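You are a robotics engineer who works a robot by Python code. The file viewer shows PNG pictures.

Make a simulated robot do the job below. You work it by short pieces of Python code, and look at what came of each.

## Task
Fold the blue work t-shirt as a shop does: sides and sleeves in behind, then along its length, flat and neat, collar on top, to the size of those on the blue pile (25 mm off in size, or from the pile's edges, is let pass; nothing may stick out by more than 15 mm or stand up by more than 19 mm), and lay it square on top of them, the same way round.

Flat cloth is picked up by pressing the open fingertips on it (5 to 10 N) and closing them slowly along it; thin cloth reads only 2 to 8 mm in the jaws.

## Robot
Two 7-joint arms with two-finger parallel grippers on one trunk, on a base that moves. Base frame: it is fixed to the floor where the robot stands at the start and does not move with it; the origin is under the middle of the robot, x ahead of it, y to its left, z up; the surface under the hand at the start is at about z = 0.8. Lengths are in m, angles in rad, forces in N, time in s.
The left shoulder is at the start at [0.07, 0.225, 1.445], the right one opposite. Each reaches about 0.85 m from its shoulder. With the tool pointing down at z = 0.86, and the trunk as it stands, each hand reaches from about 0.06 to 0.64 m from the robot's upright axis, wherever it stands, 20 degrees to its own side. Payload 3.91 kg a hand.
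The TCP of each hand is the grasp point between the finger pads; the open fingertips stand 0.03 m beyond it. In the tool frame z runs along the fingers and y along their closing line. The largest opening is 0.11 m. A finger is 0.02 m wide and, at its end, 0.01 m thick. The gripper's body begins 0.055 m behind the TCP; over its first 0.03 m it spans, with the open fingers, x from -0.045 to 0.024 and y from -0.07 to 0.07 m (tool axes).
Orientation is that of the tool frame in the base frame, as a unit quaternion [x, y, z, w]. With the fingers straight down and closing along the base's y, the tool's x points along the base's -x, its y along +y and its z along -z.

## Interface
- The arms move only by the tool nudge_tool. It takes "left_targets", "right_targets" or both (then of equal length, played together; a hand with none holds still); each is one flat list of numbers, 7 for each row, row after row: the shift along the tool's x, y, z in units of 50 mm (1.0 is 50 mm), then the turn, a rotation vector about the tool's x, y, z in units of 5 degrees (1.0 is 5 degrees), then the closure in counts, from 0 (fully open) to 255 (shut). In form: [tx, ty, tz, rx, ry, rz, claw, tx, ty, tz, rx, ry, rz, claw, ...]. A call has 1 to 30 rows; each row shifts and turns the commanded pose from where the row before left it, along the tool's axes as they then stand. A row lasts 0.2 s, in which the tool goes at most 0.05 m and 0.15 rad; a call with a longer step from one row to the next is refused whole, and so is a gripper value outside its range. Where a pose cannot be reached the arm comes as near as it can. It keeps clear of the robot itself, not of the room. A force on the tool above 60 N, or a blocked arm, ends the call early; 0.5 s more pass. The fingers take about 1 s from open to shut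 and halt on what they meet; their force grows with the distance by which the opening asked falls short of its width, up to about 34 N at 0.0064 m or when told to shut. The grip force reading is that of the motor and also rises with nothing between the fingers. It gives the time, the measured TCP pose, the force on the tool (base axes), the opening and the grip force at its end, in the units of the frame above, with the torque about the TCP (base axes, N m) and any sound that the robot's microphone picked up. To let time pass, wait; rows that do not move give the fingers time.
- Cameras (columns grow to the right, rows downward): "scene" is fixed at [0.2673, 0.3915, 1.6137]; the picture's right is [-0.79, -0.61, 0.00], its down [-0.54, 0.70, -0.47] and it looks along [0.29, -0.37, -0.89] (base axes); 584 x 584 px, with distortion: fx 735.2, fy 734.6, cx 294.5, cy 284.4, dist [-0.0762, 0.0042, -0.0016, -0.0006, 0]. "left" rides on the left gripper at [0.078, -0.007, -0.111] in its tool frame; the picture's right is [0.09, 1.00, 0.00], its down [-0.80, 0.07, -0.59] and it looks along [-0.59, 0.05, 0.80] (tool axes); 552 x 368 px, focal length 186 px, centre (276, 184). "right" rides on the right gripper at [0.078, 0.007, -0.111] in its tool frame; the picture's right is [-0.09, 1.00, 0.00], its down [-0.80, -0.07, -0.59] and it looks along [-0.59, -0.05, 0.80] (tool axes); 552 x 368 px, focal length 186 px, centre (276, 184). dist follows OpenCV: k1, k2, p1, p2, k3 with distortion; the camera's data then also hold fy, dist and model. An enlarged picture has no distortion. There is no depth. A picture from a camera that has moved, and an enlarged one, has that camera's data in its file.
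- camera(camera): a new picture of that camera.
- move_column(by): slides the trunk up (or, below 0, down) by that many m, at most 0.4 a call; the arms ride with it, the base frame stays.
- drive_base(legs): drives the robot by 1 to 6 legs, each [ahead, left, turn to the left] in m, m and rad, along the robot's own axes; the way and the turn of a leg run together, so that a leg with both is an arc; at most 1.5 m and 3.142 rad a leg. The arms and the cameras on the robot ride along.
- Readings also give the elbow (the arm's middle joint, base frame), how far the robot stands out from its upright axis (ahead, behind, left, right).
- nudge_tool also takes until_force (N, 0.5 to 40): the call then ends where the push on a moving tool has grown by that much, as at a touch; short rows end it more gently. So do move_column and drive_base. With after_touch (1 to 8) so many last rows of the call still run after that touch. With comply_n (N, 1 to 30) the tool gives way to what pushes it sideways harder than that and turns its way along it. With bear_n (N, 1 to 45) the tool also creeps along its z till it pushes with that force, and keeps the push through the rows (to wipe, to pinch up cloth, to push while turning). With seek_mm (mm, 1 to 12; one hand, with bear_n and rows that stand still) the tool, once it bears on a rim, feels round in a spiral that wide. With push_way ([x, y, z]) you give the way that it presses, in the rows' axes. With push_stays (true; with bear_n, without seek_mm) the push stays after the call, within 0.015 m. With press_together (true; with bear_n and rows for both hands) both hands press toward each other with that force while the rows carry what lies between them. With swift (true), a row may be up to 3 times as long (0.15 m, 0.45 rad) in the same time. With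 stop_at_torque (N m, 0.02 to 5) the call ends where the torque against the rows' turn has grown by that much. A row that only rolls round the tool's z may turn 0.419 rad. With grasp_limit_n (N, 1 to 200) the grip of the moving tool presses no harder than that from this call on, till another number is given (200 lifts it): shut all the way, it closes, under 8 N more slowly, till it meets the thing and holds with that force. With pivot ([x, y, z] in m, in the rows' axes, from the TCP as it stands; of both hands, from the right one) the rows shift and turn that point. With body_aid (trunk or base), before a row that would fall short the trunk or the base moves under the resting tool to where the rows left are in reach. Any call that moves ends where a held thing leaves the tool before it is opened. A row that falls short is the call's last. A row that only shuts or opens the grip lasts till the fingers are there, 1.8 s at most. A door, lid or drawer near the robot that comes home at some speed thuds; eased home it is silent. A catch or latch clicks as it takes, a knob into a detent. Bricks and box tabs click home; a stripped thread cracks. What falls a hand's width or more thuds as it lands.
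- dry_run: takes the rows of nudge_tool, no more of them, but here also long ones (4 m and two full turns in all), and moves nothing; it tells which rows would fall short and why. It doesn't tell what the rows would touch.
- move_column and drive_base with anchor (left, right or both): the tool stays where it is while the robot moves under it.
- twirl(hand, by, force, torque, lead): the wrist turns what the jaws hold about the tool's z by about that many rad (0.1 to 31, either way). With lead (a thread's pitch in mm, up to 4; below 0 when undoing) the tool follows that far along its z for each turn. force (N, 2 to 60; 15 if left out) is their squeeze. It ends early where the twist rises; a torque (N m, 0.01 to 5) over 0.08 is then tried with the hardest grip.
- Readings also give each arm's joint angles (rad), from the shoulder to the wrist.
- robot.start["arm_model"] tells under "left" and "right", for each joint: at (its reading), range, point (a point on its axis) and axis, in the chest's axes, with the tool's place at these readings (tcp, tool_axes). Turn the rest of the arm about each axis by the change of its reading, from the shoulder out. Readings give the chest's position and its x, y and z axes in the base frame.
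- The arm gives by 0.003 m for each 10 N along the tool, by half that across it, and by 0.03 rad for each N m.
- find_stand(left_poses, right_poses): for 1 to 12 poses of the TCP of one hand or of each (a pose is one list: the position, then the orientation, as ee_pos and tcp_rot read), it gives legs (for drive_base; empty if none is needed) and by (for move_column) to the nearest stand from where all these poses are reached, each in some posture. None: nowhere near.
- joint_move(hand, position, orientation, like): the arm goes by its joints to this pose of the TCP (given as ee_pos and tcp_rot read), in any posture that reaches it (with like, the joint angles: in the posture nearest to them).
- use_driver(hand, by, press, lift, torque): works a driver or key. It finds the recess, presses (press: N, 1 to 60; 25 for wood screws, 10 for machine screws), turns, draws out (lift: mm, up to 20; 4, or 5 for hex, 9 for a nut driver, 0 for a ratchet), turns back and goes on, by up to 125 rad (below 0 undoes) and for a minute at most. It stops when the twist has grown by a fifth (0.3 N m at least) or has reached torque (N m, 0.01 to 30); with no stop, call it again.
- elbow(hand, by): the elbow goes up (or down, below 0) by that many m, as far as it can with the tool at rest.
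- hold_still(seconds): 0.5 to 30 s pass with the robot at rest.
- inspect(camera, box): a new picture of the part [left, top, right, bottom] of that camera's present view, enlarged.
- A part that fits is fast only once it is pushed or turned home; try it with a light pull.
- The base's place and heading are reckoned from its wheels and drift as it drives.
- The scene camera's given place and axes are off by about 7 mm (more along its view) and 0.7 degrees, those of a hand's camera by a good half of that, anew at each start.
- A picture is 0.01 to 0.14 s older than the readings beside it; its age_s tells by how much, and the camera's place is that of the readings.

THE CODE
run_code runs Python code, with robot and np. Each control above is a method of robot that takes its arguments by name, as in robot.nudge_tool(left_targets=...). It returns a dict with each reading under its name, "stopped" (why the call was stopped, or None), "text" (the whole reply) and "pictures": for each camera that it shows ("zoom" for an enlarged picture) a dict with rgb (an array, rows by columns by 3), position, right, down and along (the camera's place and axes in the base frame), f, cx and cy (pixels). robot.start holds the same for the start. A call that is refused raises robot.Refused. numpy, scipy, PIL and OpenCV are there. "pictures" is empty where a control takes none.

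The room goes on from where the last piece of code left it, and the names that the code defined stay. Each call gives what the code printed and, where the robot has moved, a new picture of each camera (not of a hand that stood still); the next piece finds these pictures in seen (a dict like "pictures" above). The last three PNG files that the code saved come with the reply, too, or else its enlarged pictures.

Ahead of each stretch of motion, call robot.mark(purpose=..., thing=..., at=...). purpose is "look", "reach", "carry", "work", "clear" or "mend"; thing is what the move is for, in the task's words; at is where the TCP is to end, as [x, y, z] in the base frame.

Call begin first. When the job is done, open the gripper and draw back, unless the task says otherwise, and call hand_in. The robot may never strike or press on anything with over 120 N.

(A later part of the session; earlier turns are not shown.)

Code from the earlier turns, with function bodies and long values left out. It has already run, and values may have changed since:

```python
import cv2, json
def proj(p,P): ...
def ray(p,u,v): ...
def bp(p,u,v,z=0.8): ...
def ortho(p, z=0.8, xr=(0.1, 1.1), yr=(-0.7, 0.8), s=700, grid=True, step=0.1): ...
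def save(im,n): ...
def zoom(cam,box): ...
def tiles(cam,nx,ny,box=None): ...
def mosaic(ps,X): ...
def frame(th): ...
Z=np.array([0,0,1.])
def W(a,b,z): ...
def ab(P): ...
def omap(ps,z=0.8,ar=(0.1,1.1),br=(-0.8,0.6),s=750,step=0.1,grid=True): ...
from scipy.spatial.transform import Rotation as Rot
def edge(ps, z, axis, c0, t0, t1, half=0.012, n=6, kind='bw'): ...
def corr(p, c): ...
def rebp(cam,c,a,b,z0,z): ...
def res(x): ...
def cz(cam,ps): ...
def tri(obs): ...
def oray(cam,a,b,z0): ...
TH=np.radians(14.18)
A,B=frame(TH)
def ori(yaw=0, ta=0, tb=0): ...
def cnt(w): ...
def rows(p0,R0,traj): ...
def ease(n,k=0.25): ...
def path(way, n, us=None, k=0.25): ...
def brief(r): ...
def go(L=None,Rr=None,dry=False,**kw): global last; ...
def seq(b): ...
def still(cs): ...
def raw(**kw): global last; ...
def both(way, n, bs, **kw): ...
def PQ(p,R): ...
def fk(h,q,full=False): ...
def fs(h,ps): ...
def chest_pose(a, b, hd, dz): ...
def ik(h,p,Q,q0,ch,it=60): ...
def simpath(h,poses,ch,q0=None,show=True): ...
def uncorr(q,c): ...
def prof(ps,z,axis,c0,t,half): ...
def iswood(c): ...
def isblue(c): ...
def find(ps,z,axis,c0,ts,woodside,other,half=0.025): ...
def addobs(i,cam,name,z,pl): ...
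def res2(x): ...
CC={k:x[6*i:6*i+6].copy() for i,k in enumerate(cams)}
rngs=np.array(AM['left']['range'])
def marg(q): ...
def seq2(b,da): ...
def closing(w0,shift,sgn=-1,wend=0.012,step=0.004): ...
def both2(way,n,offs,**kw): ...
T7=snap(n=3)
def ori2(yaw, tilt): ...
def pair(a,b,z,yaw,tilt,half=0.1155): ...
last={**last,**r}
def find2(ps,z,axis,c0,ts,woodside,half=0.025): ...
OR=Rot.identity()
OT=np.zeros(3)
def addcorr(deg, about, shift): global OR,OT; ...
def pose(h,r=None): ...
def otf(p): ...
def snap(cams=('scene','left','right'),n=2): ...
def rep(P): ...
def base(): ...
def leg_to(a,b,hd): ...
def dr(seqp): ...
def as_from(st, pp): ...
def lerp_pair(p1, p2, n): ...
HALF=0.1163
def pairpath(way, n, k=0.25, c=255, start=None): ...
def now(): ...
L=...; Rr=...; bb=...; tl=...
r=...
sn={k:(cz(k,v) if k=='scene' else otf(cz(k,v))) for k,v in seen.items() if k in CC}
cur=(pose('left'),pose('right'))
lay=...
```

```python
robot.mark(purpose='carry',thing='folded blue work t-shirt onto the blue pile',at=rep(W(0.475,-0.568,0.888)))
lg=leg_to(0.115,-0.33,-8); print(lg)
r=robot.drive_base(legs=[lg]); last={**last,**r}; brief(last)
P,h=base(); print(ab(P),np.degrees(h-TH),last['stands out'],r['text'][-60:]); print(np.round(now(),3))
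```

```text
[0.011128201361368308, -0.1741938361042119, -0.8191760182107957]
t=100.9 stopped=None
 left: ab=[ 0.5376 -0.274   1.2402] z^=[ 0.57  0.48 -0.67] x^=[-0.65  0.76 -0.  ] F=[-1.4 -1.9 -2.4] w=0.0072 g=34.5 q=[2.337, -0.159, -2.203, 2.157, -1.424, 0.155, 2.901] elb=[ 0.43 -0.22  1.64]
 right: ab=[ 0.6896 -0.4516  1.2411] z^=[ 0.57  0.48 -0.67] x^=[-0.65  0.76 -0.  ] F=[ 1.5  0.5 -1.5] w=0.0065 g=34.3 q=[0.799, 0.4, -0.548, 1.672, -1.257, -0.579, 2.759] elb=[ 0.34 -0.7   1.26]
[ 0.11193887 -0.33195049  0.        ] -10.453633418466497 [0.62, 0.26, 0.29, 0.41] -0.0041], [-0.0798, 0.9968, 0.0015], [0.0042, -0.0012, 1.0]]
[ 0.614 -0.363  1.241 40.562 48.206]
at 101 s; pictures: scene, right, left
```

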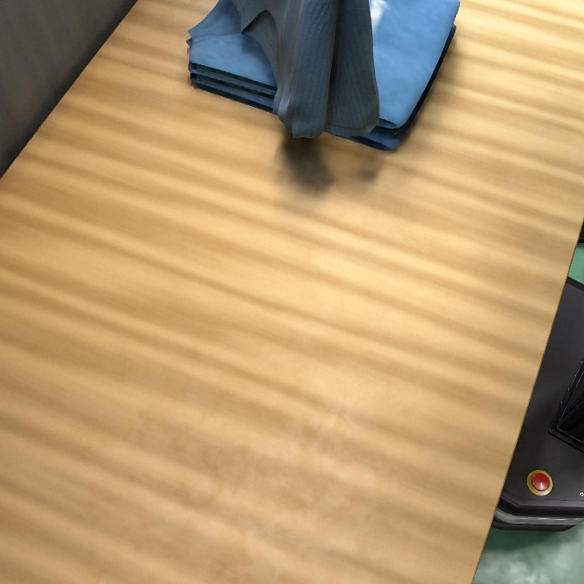

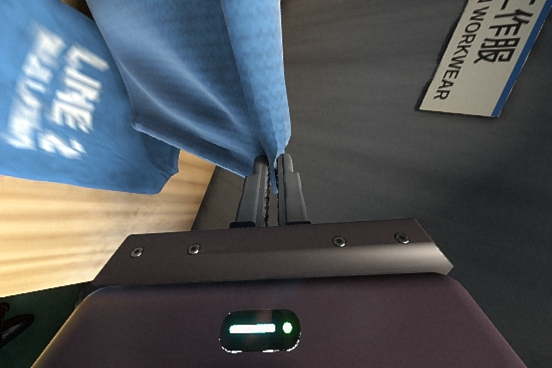

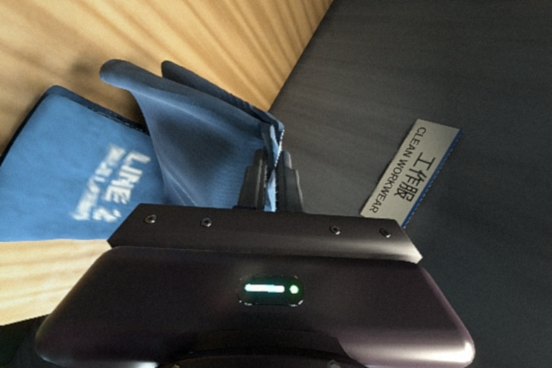

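```python
T12=snap(n=3)
ims=[omap(v,z=0.847,ar=(0.42,0.92),br=(-0.66,-0.26),s=1150,step=0.05) for v in (T12['left'],T12['right'],T7['right'])]
save(np.hstack(ims),'a.png')
save(np.hstack([zoom('left',[80,40,320,230])['rgb'],zoom('right',[100,40,340,230])['rgb']]),'b.png')
save(zoom('scene',[220,0,410,170])['rgb'],'c.png')
print('tfar L',find2(T12['left'],0.8,0,0.97,np.arange(-0.4,0.3,0.07),-1,0.04).round(4).tolist())
print('tfar R',find2(T12['right'],0.8,0,0.97,np.arange(-0.95,-0.5,0.05),-1,0.04).round(4).tolist())
```

```text
tfar L [[0.978, -0.05], [0.9796, 0.02], [0.9814, 0.09], [0.9834, 0.16], [0.985, 0.23]]
tfar R [[0.9576, -0.7], [0.959, -0.65], [0.9602, -0.6], [0.9614, -0.55]]
at 103 s; pictures: a.png, b.png, c.png
```

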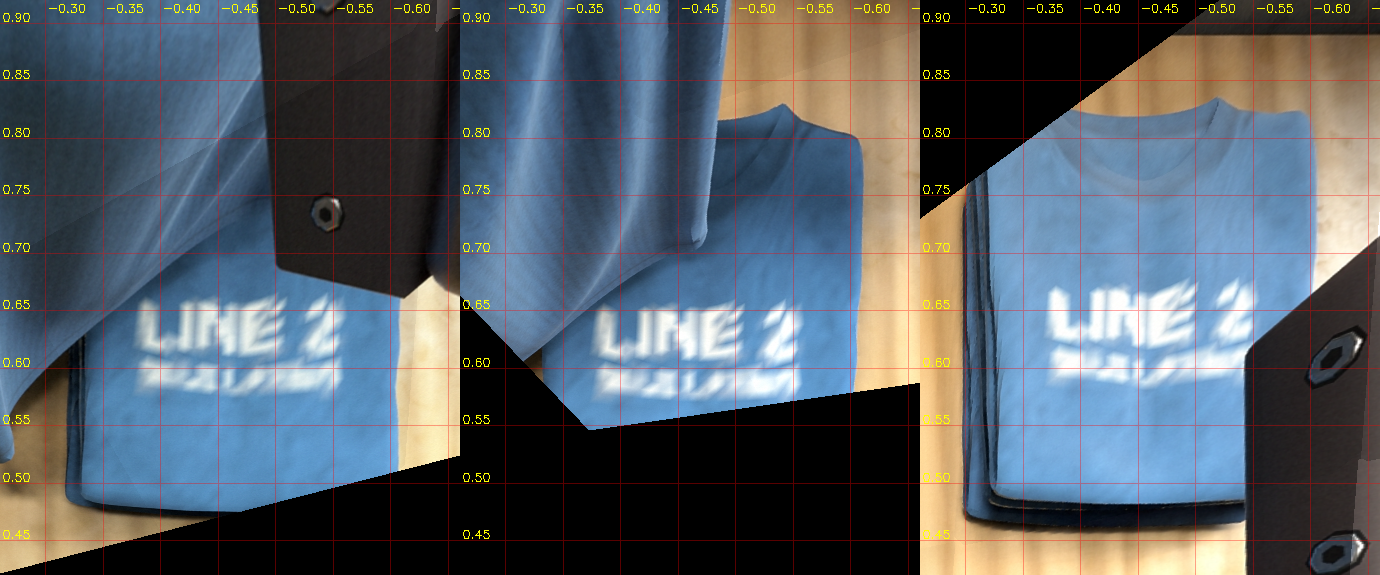

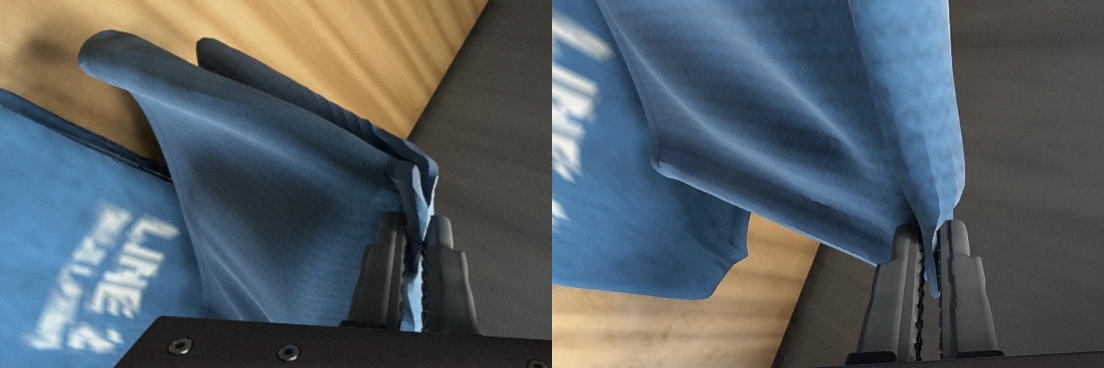

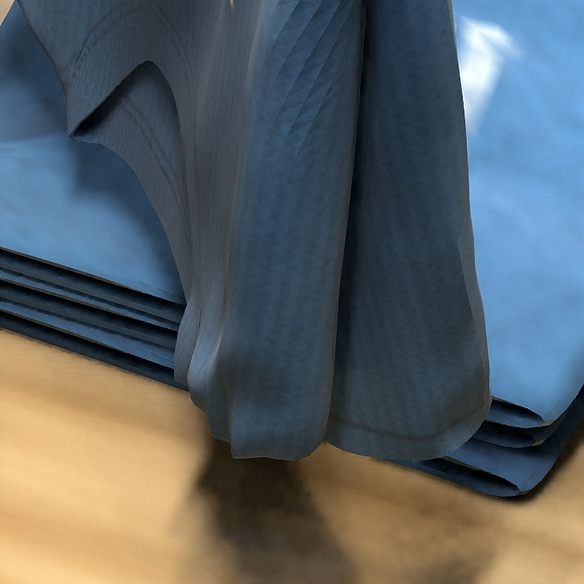

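```python
addcorr(1.5,(0.64,-0.467),(0.0055,0.009))
T12=snap(n=3)
ims=[omap(v,z=0.847,ar=(0.44,0.86),br=(-0.64,-0.28),s=1300,step=0.05) for v in (T12['left'],T12['right'],T7['scene'])]
save(np.hstack(ims),'a.png')
print(np.round(now(),3))
sn={k:(cz(k,v) if k=='scene' else otf(cz(k,v))) for k,v in seen.items() if k in CC}
def tr2(*obs):
    P,e=tri([(sn[c]['position'],ray(sn[c],u,v)) for c,u,v in obs]); return np.round(ab(P),3).tolist(),np.round(e,4).tolist()
print('hem left corner',tr2(('scene',372,128),('left',101,72)))
print('shoulder left corner',tr2(('scene',303,137),('left',164,62)))
print(ab(pose('left')[0]),ab(pose('right')[0]))
```

```text
[ 0.616 -0.355  1.241 42.062 48.206]
hem left corner ([0.509, -0.261, 0.908], [0.0003, 0.0003])
shoulder left corner ([0.567, -0.192, 0.933], [0.0062, 0.0062])
[ 0.53806545 -0.26774944  1.2402    ] [ 0.69471415 -0.44134758  1.2411    ]
at 103 s; pictures: a.png
```

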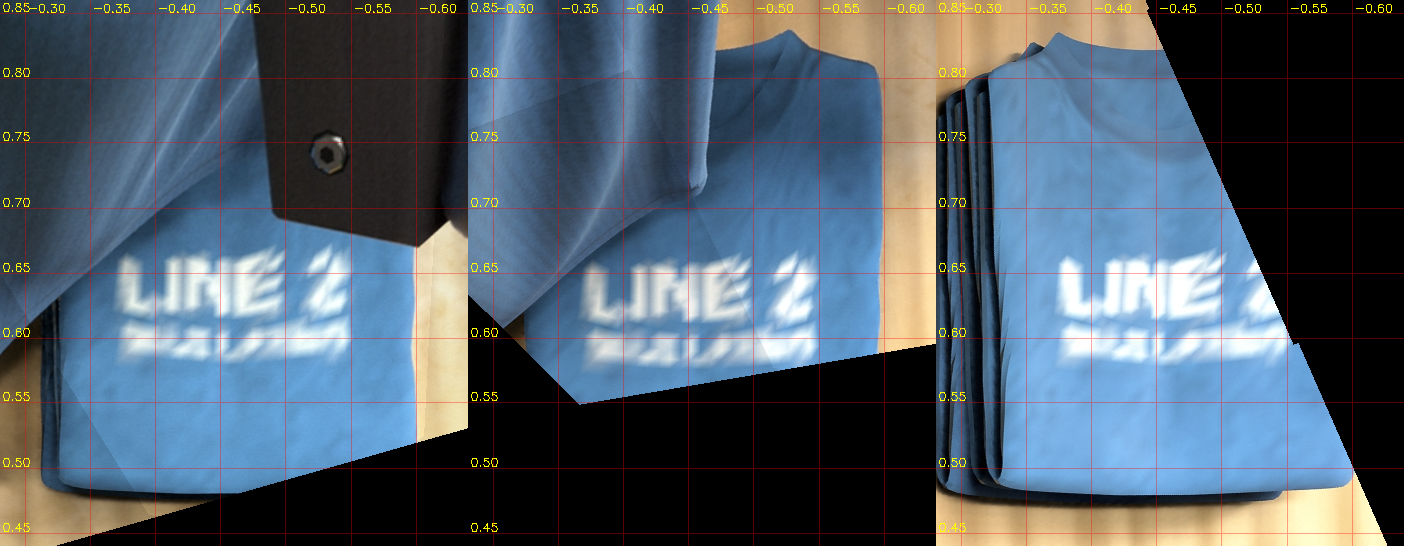

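```python
bP=-0.458
L,Rr=pairpath([(0.74,-0.43,1.242,14,50),(0.835,bP,1.225,0,52),(0.858,bP,1.172,0,52)],22,start=now())
r=go(L,Rr,dry=True)
if 'short' not in r['text']: r=go(L,Rr); print(np.round(now(),3))
```

```text
every row is in reach
t=108.0 stopped=None
 left: ab=[ 0.8585 -0.3413  1.1716] z^=[ 0.79  0.   -0.62] x^=[-0.  1.  0.] F=[-1.7 -3.6  0.2] w=0.0068 g=33.9 q=[1.712, 0.239, -2.143, 1.213, -0.733, -0.525, 1.119] elb=[ 0.52 -0.11  1.48]
 right: ab=[ 0.8589 -0.5725  1.1716] z^=[ 0.79 -0.   -0.61] x^=[ 0.  1. -0.] F=[ 0.6  1.1 -0.4] w=0.0065 g=34.0 q=[0.848, 0.29, -0.646, 1.136, -0.412, -0.789, 2.468] elb=[ 0.36 -0.67  1.26]
[ 0.859 -0.457  1.172  0.1   51.937]
at 108 s; pictures: scene, right, left
```

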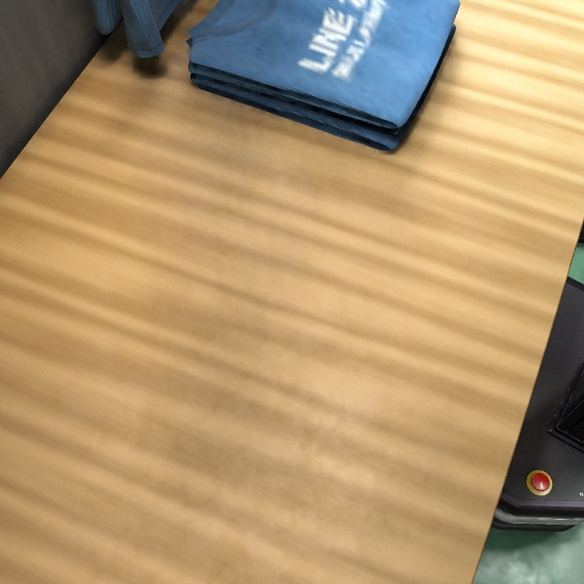

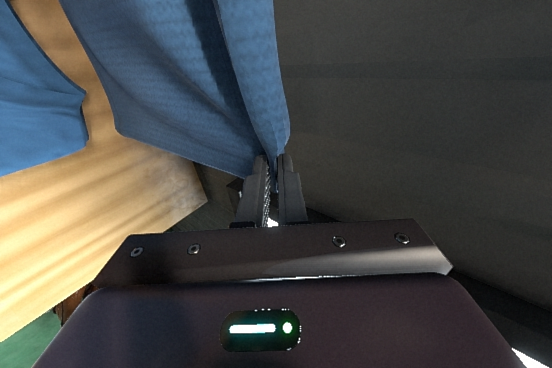

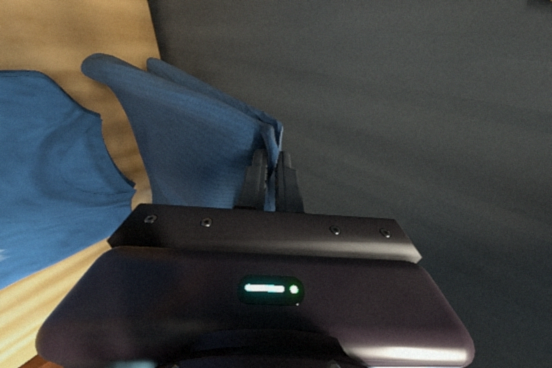

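```python
sn={k:(cz(k,v) if k=='scene' else otf(cz(k,v))) for k,v in seen.items() if k in CC}
print('hem left corner',tr2(('scene',152,56),('left',85,68)))
print('hem right corner',[np.round(ab(bp(sn['right'],117,131,z)),3).tolist() for z in(0.83,0.85)])
save(zoom('scene',[80,0,240,110])['rgb'],'a.png'); save(zoom('left',[30,30,310,220])['rgb'],'b.png')
```

```text
hem left corner ([0.849, -0.305, 0.853], [0.0057, 0.0057])
hem right corner [[0.855, -0.587, 0.83], [0.851, -0.583, 0.85]]
at 108 s; pictures: a.png, b.png
```

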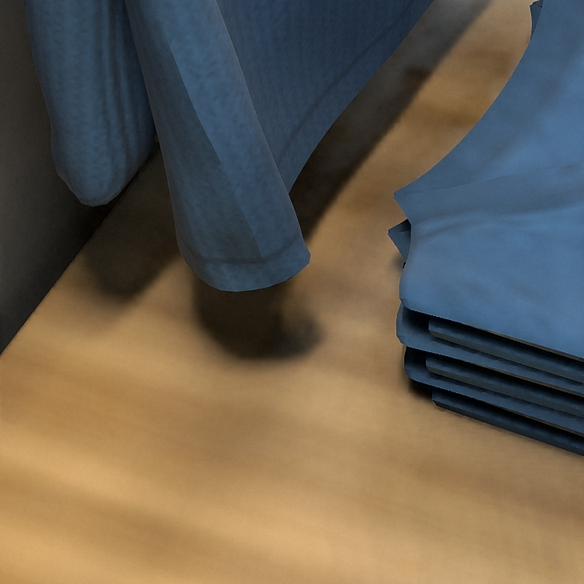

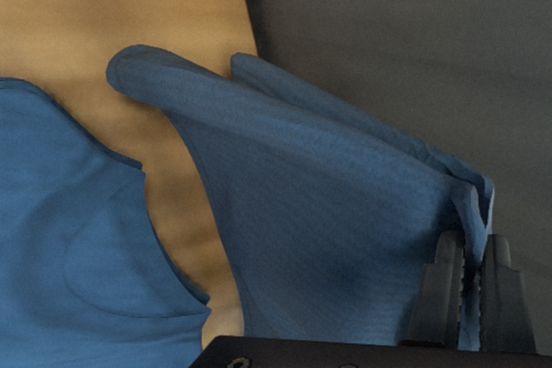

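```python
for tl in(60,52,45):
    L,Rr=pairpath([(0.82,bP,1.153,0,52),(0.75,bP,1.132,0,52),(0.665,bP,1.082,0,(52*2+tl)/3),(0.57,bP,0.992,0,(52+tl)/2),(0.52,bP,0.925,0,tl),(0.492,bP,0.893,0,tl)],28,start=now(),k=0.2)
    ext=[pair(0.468,bP,0.885,0,tl,HALF),pair(0.42,bP,0.91,0,tl,HALF)]
    t=robot.dry_run(left_targets=rows(*pose('left'),L+[e[0]+(255,) for e in ext]),right_targets=rows(*pose('right'),Rr+[e[1]+(255,) for e in ext]))['text']; print(tl,t)
    if 'short' not in t: break
if 'short' not in t: r=go(L,Rr); print(np.round(now(),3))
```

```text
60 every row is in reach
t=114.9 stopped=None
 left: ab=[ 0.4929 -0.3417  0.8921] z^=[ 0.87 -0.   -0.5 ] x^=[-0.  1. -0.] F=[-1.3 -2.9  2.1] w=0.0068 g=34.5 q=[0.942, -0.003, -2.375, 1.381, -0.867, -1.534, 1.759] elb=[ 0.45 -0.17  1.26]
 right: ab=[ 0.4912 -0.5752  0.8946] z^=[ 0.86 -0.   -0.5 ] x^=[0. 1. 0.] F=[1.3 1.3 0.9] w=0.0065 g=33.6 q=[-0.068, 0.71, -1.105, 1.569, 0.691, -0.253, 2.292] elb=[ 0.11 -0.74  1.2 ]
[ 0.492 -0.458  0.893 -0.414 59.859]
at 115 s; pictures: scene, right, left
```

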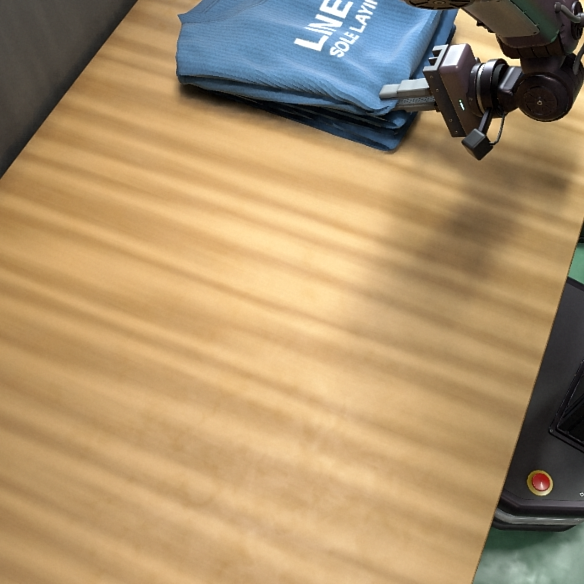

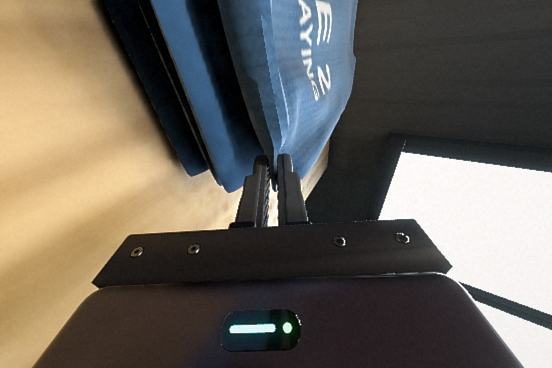

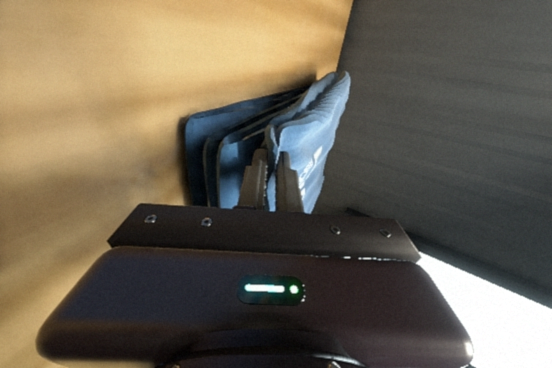

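```python
T13=snap(n=2); PS13=cz('scene',[zoom('scene',[160,0,320,160]),zoom('scene',[310,0,470,160])])
save(np.hstack([p['rgb'] for p in PS13]),'a.png')
save(np.hstack([zoom('left',[170,50,380,220])['rgb'],zoom('right',[150,0,380,200])['rgb']]),'b.png')
save(np.hstack([omap(PS13,z=z,ar=(0.44,0.90),br=(-0.64,-0.26),s=1300,step=0.05) for z in(0.865,0.88)]),'c.png')
```

```text
at 115 s; pictures: a.png, b.png, c.png
```

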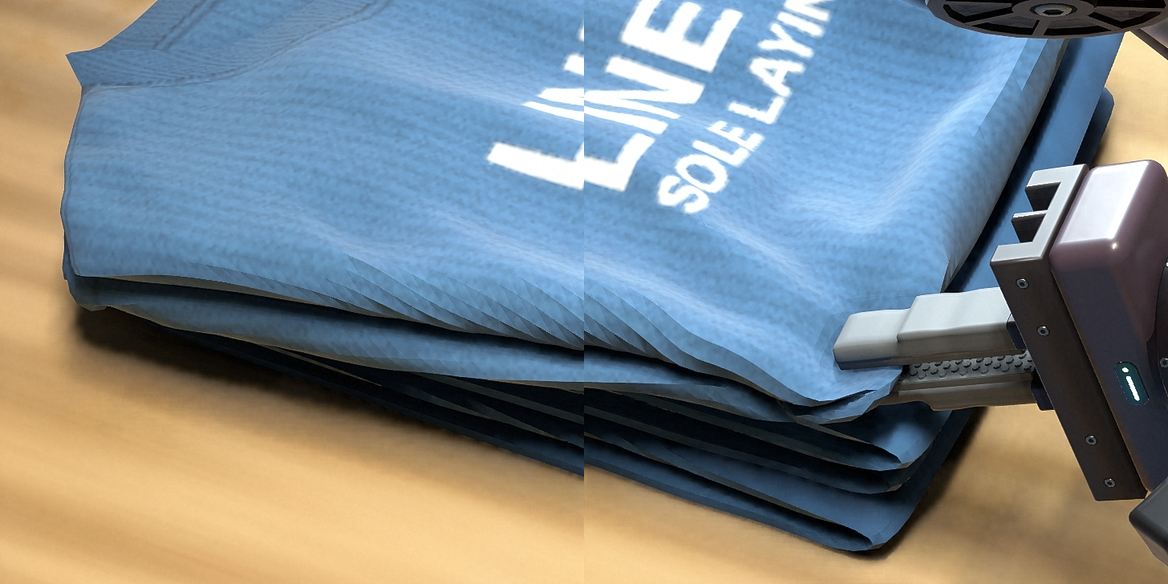

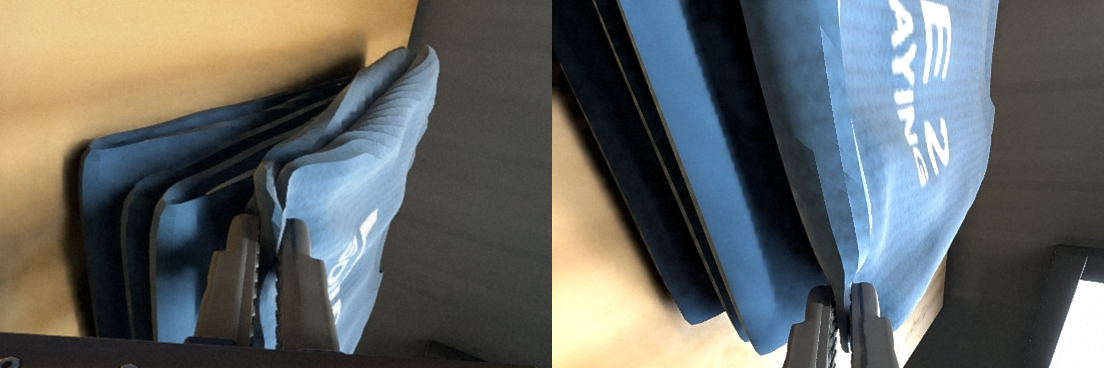

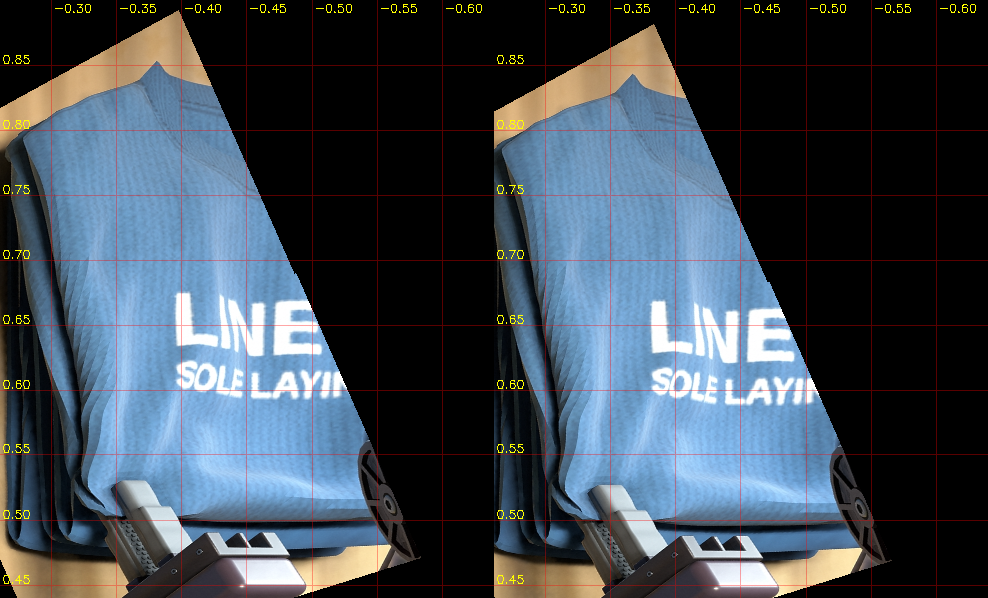

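```python
ZL=otf(cz('left',zoom('left',[250,55,360,165]))); ZS=cz('scene',zoom('scene',[160,0,270,110])); ZR=otf(cz('right',zoom('right',[270,0,380,200])))
def gridded(im,step=50):
    im=im.copy()
    for x in range(0,im.shape[1],step): cv2.line(im,(x,0),(x,6),(255,0,0),1); cv2.putText(im,str(x),(x+1,16),0,0.35,(255,0,0),1)
    for y in range(0,im.shape[0],step): cv2.line(im,(0,y),(6,y),(255,0,0),1); cv2.putText(im,str(y),(8,y+4),0,0.35,(255,0,0),1)
    return im
save(gridded(ZL['rgb']),'a.png'); save(gridded(ZS['rgb']),'b.png'); save(gridded(ZR['rgb']),'c.png')
print(ab(ZL['position']),ab(ZR['position']))
```

```text
[ 0.39309578 -0.26247962  0.94735366] [ 0.40471118 -0.49740436  0.95622585]
at 115 s; pictures: a.png, b.png, c.png
```

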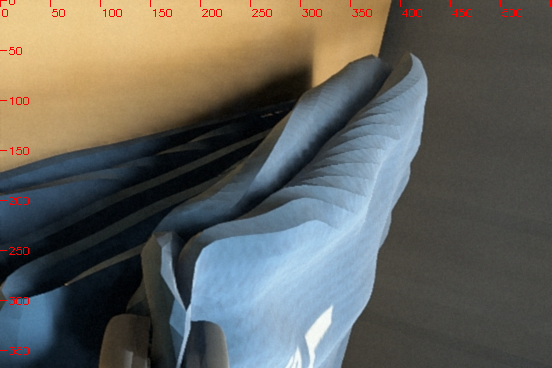

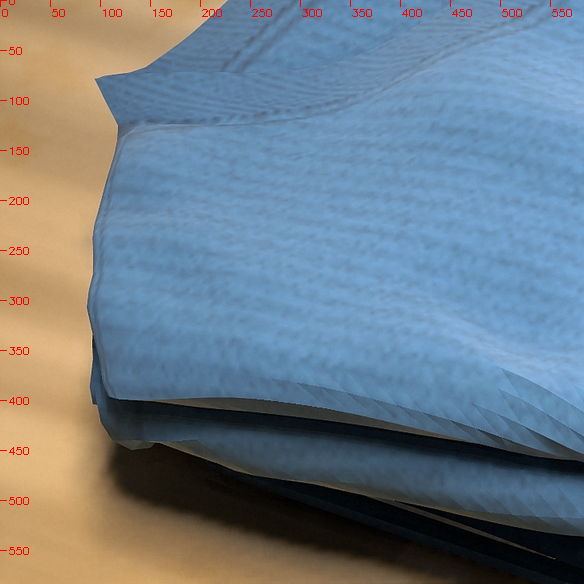

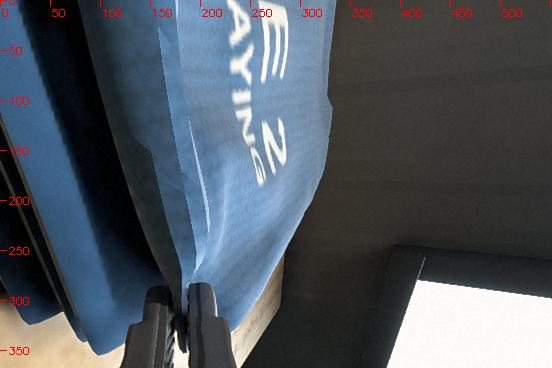

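```python
def t3(*obs):
    P,e=tri([(p['position'],ray(p,u,v)) for p,u,v in obs]); return np.round(ab(P),3).tolist(),np.round(e,4).tolist()
print('shoulder corner',t3((ZS,112,398),(ZL,411,54)))
print('hem corner',t3((ZS,112,440),(ZL,375,56)))
for nm,p,px in(('L neck scene',ZS,(96,79)),('L neck left',ZL,(409,170)),('R neck right',ZR,(332,105)),('R shoulder',ZR,(323,170)),('R side',ZR,(290,225)),('top L',ZL,(427,90))):
    r_=ab(ray(p,*px)); o=ab(p['position'])
    print(nm,[np.round(o+r_*(a-o[0])/r_[0],3).tolist() for a in(0.70,0.80,0.845)])
```

```text
shoulder corner ([0.797, -0.284, 0.861], [0.0031, 0.0031])
hem corner ([0.802, -0.288, 0.841], [0.0035, 0.0035])
L neck scene [[0.7, -0.165, 1.097], [0.8, -0.306, 0.945], [0.845, -0.37, 0.877]]
L neck left [[0.7, -0.324, 0.896], [0.8, -0.344, 0.879], [0.845, -0.353, 0.872]]
R neck right [[0.7, -0.515, 0.899], [0.8, -0.521, 0.879], [0.845, -0.524, 0.87]]
R shoulder [[0.7, -0.556, 0.898], [0.8, -0.576, 0.879], [0.845, -0.585, 0.87]]
R side [[0.7, -0.599, 0.877], [0.8, -0.634, 0.851], [0.845, -0.649, 0.839]]
top L [[0.7, -0.293, 0.894], [0.8, -0.302, 0.876], [0.845, -0.307, 0.868]]
at 115 s; pictures: none, as the robot has not moved
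```

```python
ZL2=otf(cz('left',zoom('left',[285,140,345,215]))); ZS2=cz('scene',zoom('scene',[280,0,390,110])); ZR2=otf(cz('right',zoom('right',[280,0,360,120])))
save(gridded(ZL2['rgb']),'a.png'); save(gridded(ZS2['rgb']),'b.png'); save(gridded(ZR2['rgb']),'c.png')
import shutil; print(shutil.which('gcc'),shutil.which('cc'),shutil.which('clang'))
import importlib
for m in('numba','mujoco','torch','jax','skimage','matplotlib'): print(m,importlib.util.find_spec(m) is not None)
```

```text
None None None
numba False
mujoco True
torch False
jax False
skimage False
matplotlib False
at 115 s; pictures: a.png, b.png, c.png
```

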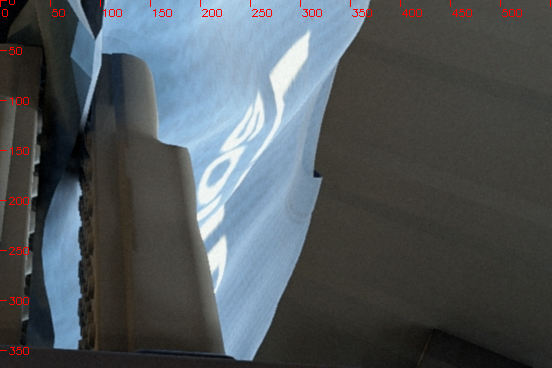

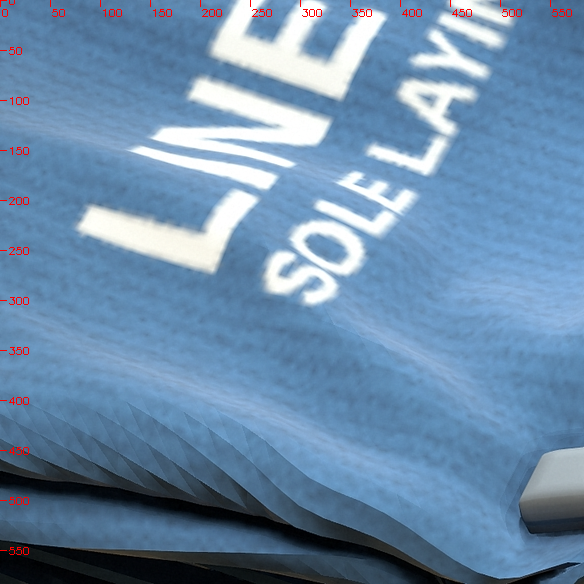

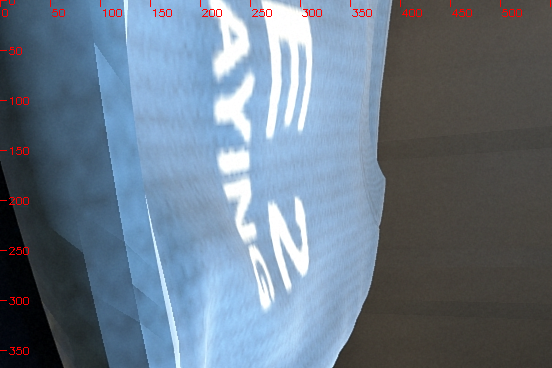

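```python
print('L top-left',t3((ZS2,76,230),(ZL2,309,31)))
print('L bottom-left',t3((ZS2,214,273),(ZL2,270,76)))
print('R neck',t3((ZL2,322,177),(ZR2,386,178)))
print('E bottom right',t3((ZS2,388,14),(ZR2,266,138)))
for nm,px in(('G end',(268,310)),('2 bottom right',(277,290))):
    r_=ab(ray(ZR2,*px)); o=ab(ZR2['position']); print(nm,[np.round(o+r_*(a-o[0])/r_[0],3).tolist() for a in(0.59,0.62)])
```

```text
L top-left ([0.666, -0.379, 0.885], [0.0014, 0.0014])
L bottom-left ([0.626, -0.378, 0.886], [0.0014, 0.0014])
R neck ([0.821, -0.524, 0.876], [0.0004, 0.0004])
E bottom right ([0.624, -0.498, 0.874], [0.0007, 0.0007])
G end [[0.59, -0.542, 0.89], [0.62, -0.549, 0.879]]
2 bottom right [[0.59, -0.536, 0.893], [0.62, -0.543, 0.883]]
at 115 s; pictures: none, as the robot has not moved
```

```python
ZR3=otf(cz('right',zoom('right',[255,85,365,205])))
save(gridded(ZR3['rgb']),'a.png')
save(np.hstack([omap([ZR3,ZR],z=z,ar=(0.44,0.90),br=(-0.68,-0.42),s=1300,step=0.05) for z in(0.868,0.878,0.886)]),'b.png')
```

```text
at 115 s; pictures: a.png, b.png
```

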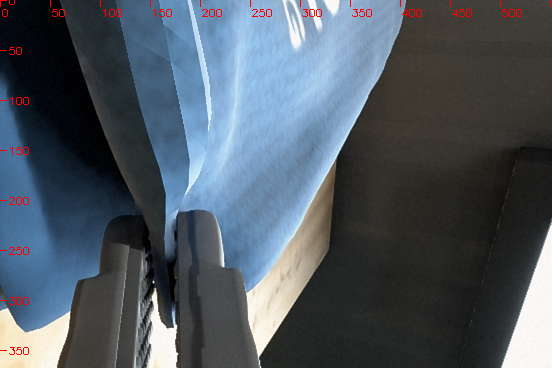

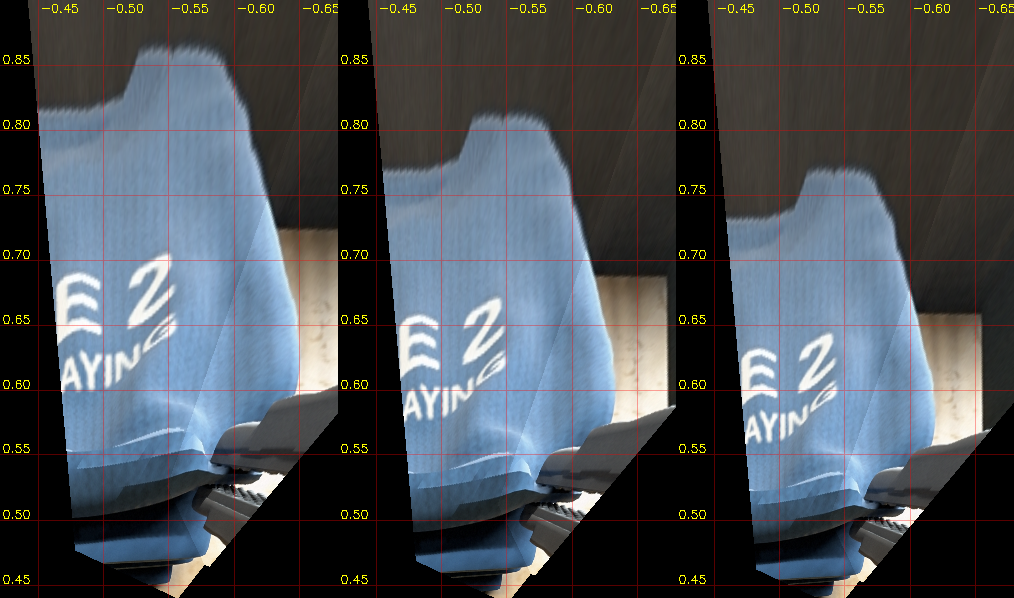

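```python
def rod(a,b,z,slope,w=0.05,toe=0,dip=0):
    # pose of the left tool whose LOWER finger's mid-line tip stands at (a,b,z); slope: cloth's fall toward +a, deg
    Q=Rot.from_rotvec(B*np.radians(slope))*Rot.from_rotvec(A*np.radians(-dip))*Rot.from_rotvec(Z*np.radians(-toe))*Rot.from_matrix(np.stack([A,Z,-B],1))
    return W(a,b,z)-Q.apply([0,-(w/2+0.005),0.03]),Q
p,Q=rod(0.53,-0.385,0.87,40,toe=5,dip=5); print(ab(p),[np.round(ab(v),2) for v in Q.as_matrix().T])
pl,Ql=pose('left'); pr,Qr=pose('right')
def dr2(Ls,Rs): return robot.dry_run(left_targets=rows(*pose('left'),[l+(140,) for l in Ls]),right_targets=rows(*pose('right'),[x+(255,) for x in Rs]))['text']
back=(pl-0.045*Ql.apply([0,0,1]),Ql)
for dip in(0,10):
    Ls=[back,rod(0.53,-0.28,0.875,0,dip=dip),rod(0.53,-0.385,0.87,0,dip=dip),rod(0.51,-0.385,0.875,10,dip=dip),rod(0.58,-0.385,1.0,35),rod(0.68,-0.385,1.10,55),rod(0.76,-0.385,1.16,70),rod(0.6,-0.385,1.02,35),rod(0.495,-0.385,0.87,5,dip=dip),rod(0.495,-0.27,0.87,0,dip=dip)]
    Rs=[(pr,Qr)]*4+[pair(a,bP,z,0,t,HALF)[1] for a,z,t in((0.565,1.015,52),(0.67,1.115,45),(0.755,1.175,40),(0.585,1.035,52),(0.478,0.885,60),(0.478,0.885,60))]
    print(dip,dr2(Ls,Rs))
```

```text
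[ 0.54953892 -0.35261321  0.88921787] [array([ 0.77, -0.09, -0.63]), array([0.64, 0.09, 0.76]), array([-0.01, -0.99,  0.12])]
0 left hand would fall short: row 2, 3, 4, 5, 6, 7, 8, 9, 10 (row 2: joint 3 at its end (1 is at the shoulder); short by 0.103 m and 1.414 rad; another posture of the arm reaches the last pose; with body_aid the robot looks for a place from which the rows are in reach)
10 left hand would fall short: row 2, 3, 4, 5, 6, 7, 8, 9, 10 (row 2: joint 3, 5 at its end (1 is at the shoulder); short by 0.104 m and 1.431 rad; another posture of the arm reaches the last pose; with body_aid the robot looks for a place from which the rows are in reach)
at 115 s; pictures: scene
```

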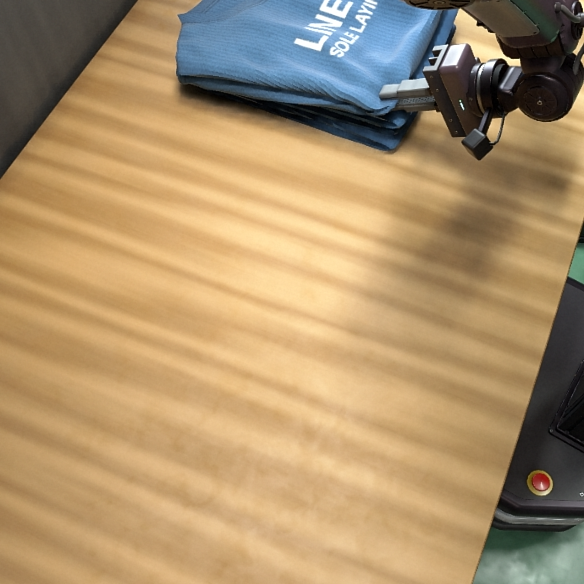

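```python
brief(last)
def chest_now():
    return OR.apply(np.array(last['chest position']))+OT, OR.as_matrix()@np.array(last['chest axes']).T
ch=chest_now(); print(ab(ch[0]))
rng=np.random.default_rng(0)
def sols(h,p,Q,ch,n=40):
    out=[]
    for i in range(n):
        q0=rng.uniform(rngs[:,0]+.2,rngs[:,1]-.2); q,e,el=ik(h,p,Q,q0,ch,it=120)
        if e<1e-3 and all(np.abs(q-o[0]).max()>0.35 for o in out): out.append((q,el))
    return out
for dip in (0,12):
    print('dip',dip)
    for q,el in sorted(sols('left',*rod(0.53,-0.385,0.87,0,dip=dip),ch),key=lambda s:s[0][2]): print('  ',np.round(q,2),np.round(el,2),'margin %.2f j%d'%marg(q))
```

```text
t=114.9 stopped=None
 left: ab=[ 0.4929 -0.3417  0.8921] z^=[ 0.87 -0.   -0.5 ] x^=[-0.  1. -0.] F=[-1.3 -2.9  2.1] w=0.0068 g=34.5 q=[0.942, -0.003, -2.375, 1.381, -0.867, -1.534, 1.759] elb=[ 0.45 -0.17  1.26]
 right: ab=[ 0.4912 -0.5752  0.8946] z^=[ 0.86 -0.   -0.5 ] x^=[0. 1. 0.] F=[1.3 1.3 0.9] w=0.0065 g=33.6 q=[-0.068, 0.71, -1.105, 1.569, 0.691, -0.253, 2.292] elb=[ 0.11 -0.74  1.2 ]
[ 0.11742158 -0.3357687   1.4447    ]
dip 0
   [ 0.44  0.16 -1.67  0.27  0.96  1.28 -0.19] [ 0.35 -0.12  1.17] margin -0.03 j4
   [ 0.48  0.4  -1.55  0.7   0.32  1.17 -0.78] [ 0.36 -0.05  1.19] margin 0.40 j4
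   [ 0.46  0.39 -1.29  0.7  -0.32  1.17 -1.32] [ 0.36 -0.05  1.19] margin 0.40 j4
   [ 0.56  0.18 -1.2   0.27 -0.96  1.28 -1.9 ] [ 0.39 -0.12  1.2 ] margin -0.03 j4
   [ 0.59 -0.29  1.55  0.57  0.67 -1.82  1.52] [ 0.37 -0.22  1.2 ] margin 0.11 j2
   [ 0.43 -0.02  1.67  0.06 -0.98 -1.51  2.98] [ 0.34 -0.13  1.17] margin -0.24 j4
   [ 0.63  0.    1.74  0.06  0.98 -1.52  1.21] [ 0.39 -0.13  1.2 ] margin -0.24 j4
   [ 0.55 -0.31  1.88  0.58 -0.65 -1.82  2.65] [ 0.35 -0.22  1.19] margin 0.10 j2
dip 12
at 115 s; pictures: none, as the robot has not moved
```

```python
def rod(a,b,z,slope,w=0.05,toe=0,dip=0):
    Q=Rot.from_rotvec(B*np.radians(slope))*Rot.from_rotvec(A*np.radians(dip))*Rot.from_rotvec(Z*np.radians(-toe))*Rot.from_matrix(np.stack([A,Z,-B],1))
    return W(a,b,z)-Q.apply([0,-(w/2+0.005),0.03]),Q
q0=[0.47,0.4,-1.45,0.7,0.05,1.17,-1.0]
seqL=[rod(0.53,-0.28,0.875,0,dip=5),rod(0.53,-0.385,0.87,0,dip=5),rod(0.58,-0.385,1.0,35),rod(0.68,-0.385,1.10,55),rod(0.76,-0.385,1.16,70),rod(0.6,-0.385,1.02,35),rod(0.495,-0.385,0.87,5,dip=5),rod(0.495,-0.27,0.87,0,dip=5)]
simpath('left',seqL,ch,q0=q0)
back=(pl-0.045*Ql.apply([0,0,1]),Ql)
for mid in ([(W(0.44,-0.28,0.95),ori(ta=20))],[(W(0.44,-0.27,0.96),ori(ta=10)),(W(0.48,-0.23,0.95),ori(yaw=-45,tb=-20))],[(W(0.46,-0.24,0.98),ori(yaw=-30,ta=10)),(W(0.5,-0.22,0.96),ori(yaw=-90,tb=-40))]):
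    Ls=[back]+mid+seqL
    print(robot.dry_run(left_targets=rows(*pose('left'),[l+(140,) for l in Ls]))['text'])
```

```text
left [ 0.53 -0.25  0.91] q [ 0.47  0.67 -1.48  0.9   0.04  1.19 -1.  ] err 0.000 elbow [0.36 0.03 1.23]
   left [ 0.53 -0.36  0.9 ] q [ 0.5   0.49 -1.49  0.88  0.04  1.03 -1.  ] err 0.000 elbow [ 0.37 -0.02  1.21]
   left [ 0.6  -0.36  1.02] q [ 0.57  0.66 -1.23  1.18 -0.27  0.96 -0.42] err 0.000 elbow [0.38 0.02 1.24]
   left [ 0.7  -0.36  1.12] q [ 0.82  0.59 -1.14  1.01 -0.52  0.99 -0.03] err 0.000 elbow [ 0.43 -0.01  1.27]
   left [ 0.79 -0.35  1.17] q [ 1.11  0.36 -1.29  0.52 -0.62  1.22  0.24] err 0.000 elbow [ 0.49 -0.08  1.32]
   left [ 0.62 -0.36  1.04] q [ 0.6   0.66 -1.17  1.18 -0.35  0.95 -0.43] err 0.000 elbow [0.39 0.02 1.24]
   left [ 0.5  -0.36  0.9 ] q [ 0.43  0.54 -1.44  1.   -0.04  0.98 -1.02] err 0.000 elbow [ 0.35 -0.01  1.21]
   left [ 0.5  -0.24  0.9 ] q [ 0.4   0.73 -1.44  0.99  0.01  1.17 -1.08] err 0.000 elbow [0.34 0.04 1.23]
every row is in reach
every row is in reach
every row is in reach
at 115 s; pictures: scene
```

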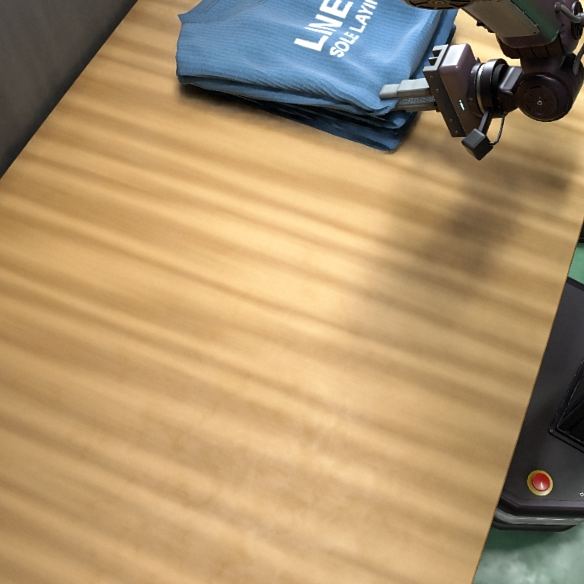

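```python
robot.mark(purpose='mend',thing='blue work t-shirt: left side fold rolled out',at=rep(rod(0.53,-0.385,0.87,0,dip=5)[0]))
pl,Ql=pose('left'); zt=Ql.apply([0,0,1])
L=[(pl,Ql,cnt(0.026))]+path([(pl,Ql,cnt(0.026)),(pl-0.04*zt,Ql,cnt(0.032)),(W(0.44,-0.315,0.945),ori(ta=40),cnt(0.045)),(W(0.46,-0.26,0.985),ori(yaw=-20,ta=15),cnt(0.05))],14)
r=go(L,None,dry=True)
if 'short' not in r['text']:
    r=go(L,None,grasp_limit_n=200)
    T14=snap(('scene','left'),n=2); PS14=cz('scene',[zoom('scene',[160,0,320,160]),zoom('scene',[310,0,470,160])])
    save(np.hstack([omap(T14['left'],z=0.875,ar=(0.44,0.90),br=(-0.64,-0.24),s=1200,step=0.05),omap(PS14,z=0.875,ar=(0.44,0.90),br=(-0.64,-0.24),s=1200,step=0.05)]),'a.png')
```

```text
every row is in reach
t=118.9 stopped=None
 left: ab=[ 0.4598 -0.2598  0.9853] z^=[ 0.26 -0.   -0.97] x^=[0.33 0.94 0.09] F=[-1.8 -1.7 -0.2] w=0.0502 g=0.1 q=[1.346, 0.574, -2.133, 2.065, -1.023, -0.744, 1.211] elb=[ 0.49 -0.01  1.38]
 right: ab=[ 0.4912 -0.5746  0.8948] z^=[ 0.86 -0.   -0.5 ] x^=[0. 1. 0.] F=[ 1.5  0.7 -0.4] w=0.0065 g=34.1 q=[-0.068, 0.71, -1.105, 1.569, 0.691, -0.253, 2.292] elb=[ 0.11 -0.74  1.21]
at 119 s; pictures: scene, left, a.png
```

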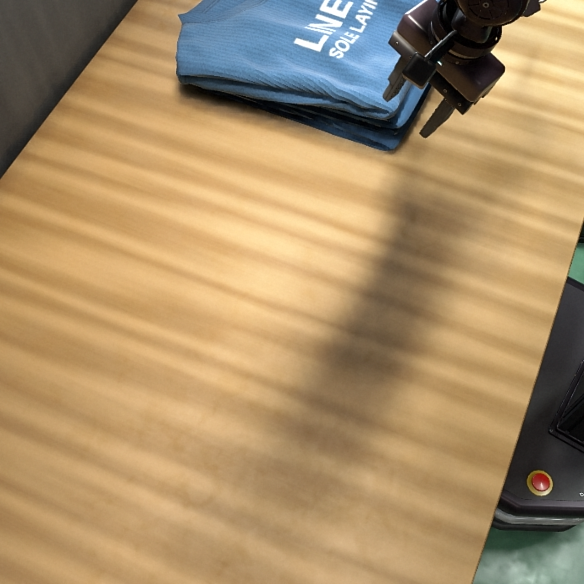

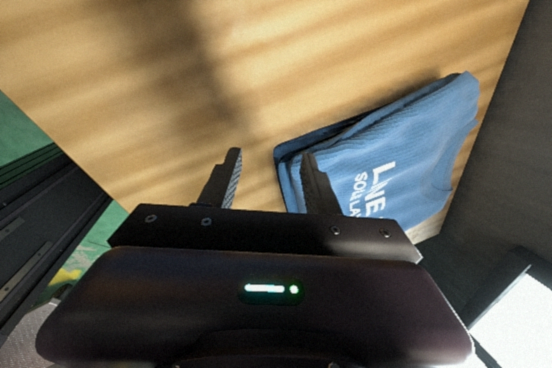

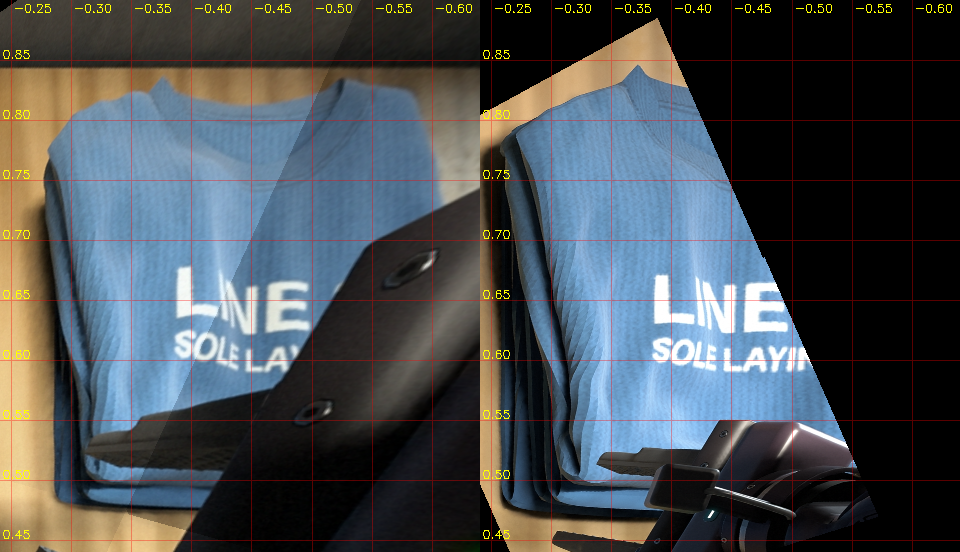

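```python
c=cnt(0.05)
L=path([pose('left')+(c,),(W(0.50,-0.225,0.97),ori(yaw=-75,tb=-35),c),rod(0.535,-0.275,0.874,0,dip=5)+(c,)],20,us=[0,0.55,1],k=0.2)
r=go(L,None,dry=True)
if 'short' not in r['text']:
    r=go(L,None)
    ZL=otf(cz('left',zoom('left',[150,20,370,220]))); ZS=cz('scene',zoom('scene',[320,50,440,170]))
    save(gridded(ZL['rgb']),'a.png'); save(gridded(ZS['rgb']),'b.png')
```

```text
every row is in reach
t=123.8 stopped=None
 left: ab=[ 0.535  -0.2487  0.9062] z^=[-0.   -1.   -0.09] x^=[ 1. -0. -0.] F=[-2.1 -1.6  1.8] w=0.0502 g=0.0 q=[0.517, 0.637, -1.691, 0.836, 0.525, 1.178, -0.607] elb=[0.37 0.02 1.22]
 right: ab=[ 0.4911 -0.574   0.895 ] z^=[ 0.86 -0.   -0.5 ] x^=[0. 1. 0.] F=[ 1.  -0.6 -0.4] w=0.0065 g=33.8 q=[-0.068, 0.71, -1.105, 1.571, 0.691, -0.253, 2.29] elb=[ 0.11 -0.74  1.21]
at 124 s; pictures: scene, left, a.png, b.png
```

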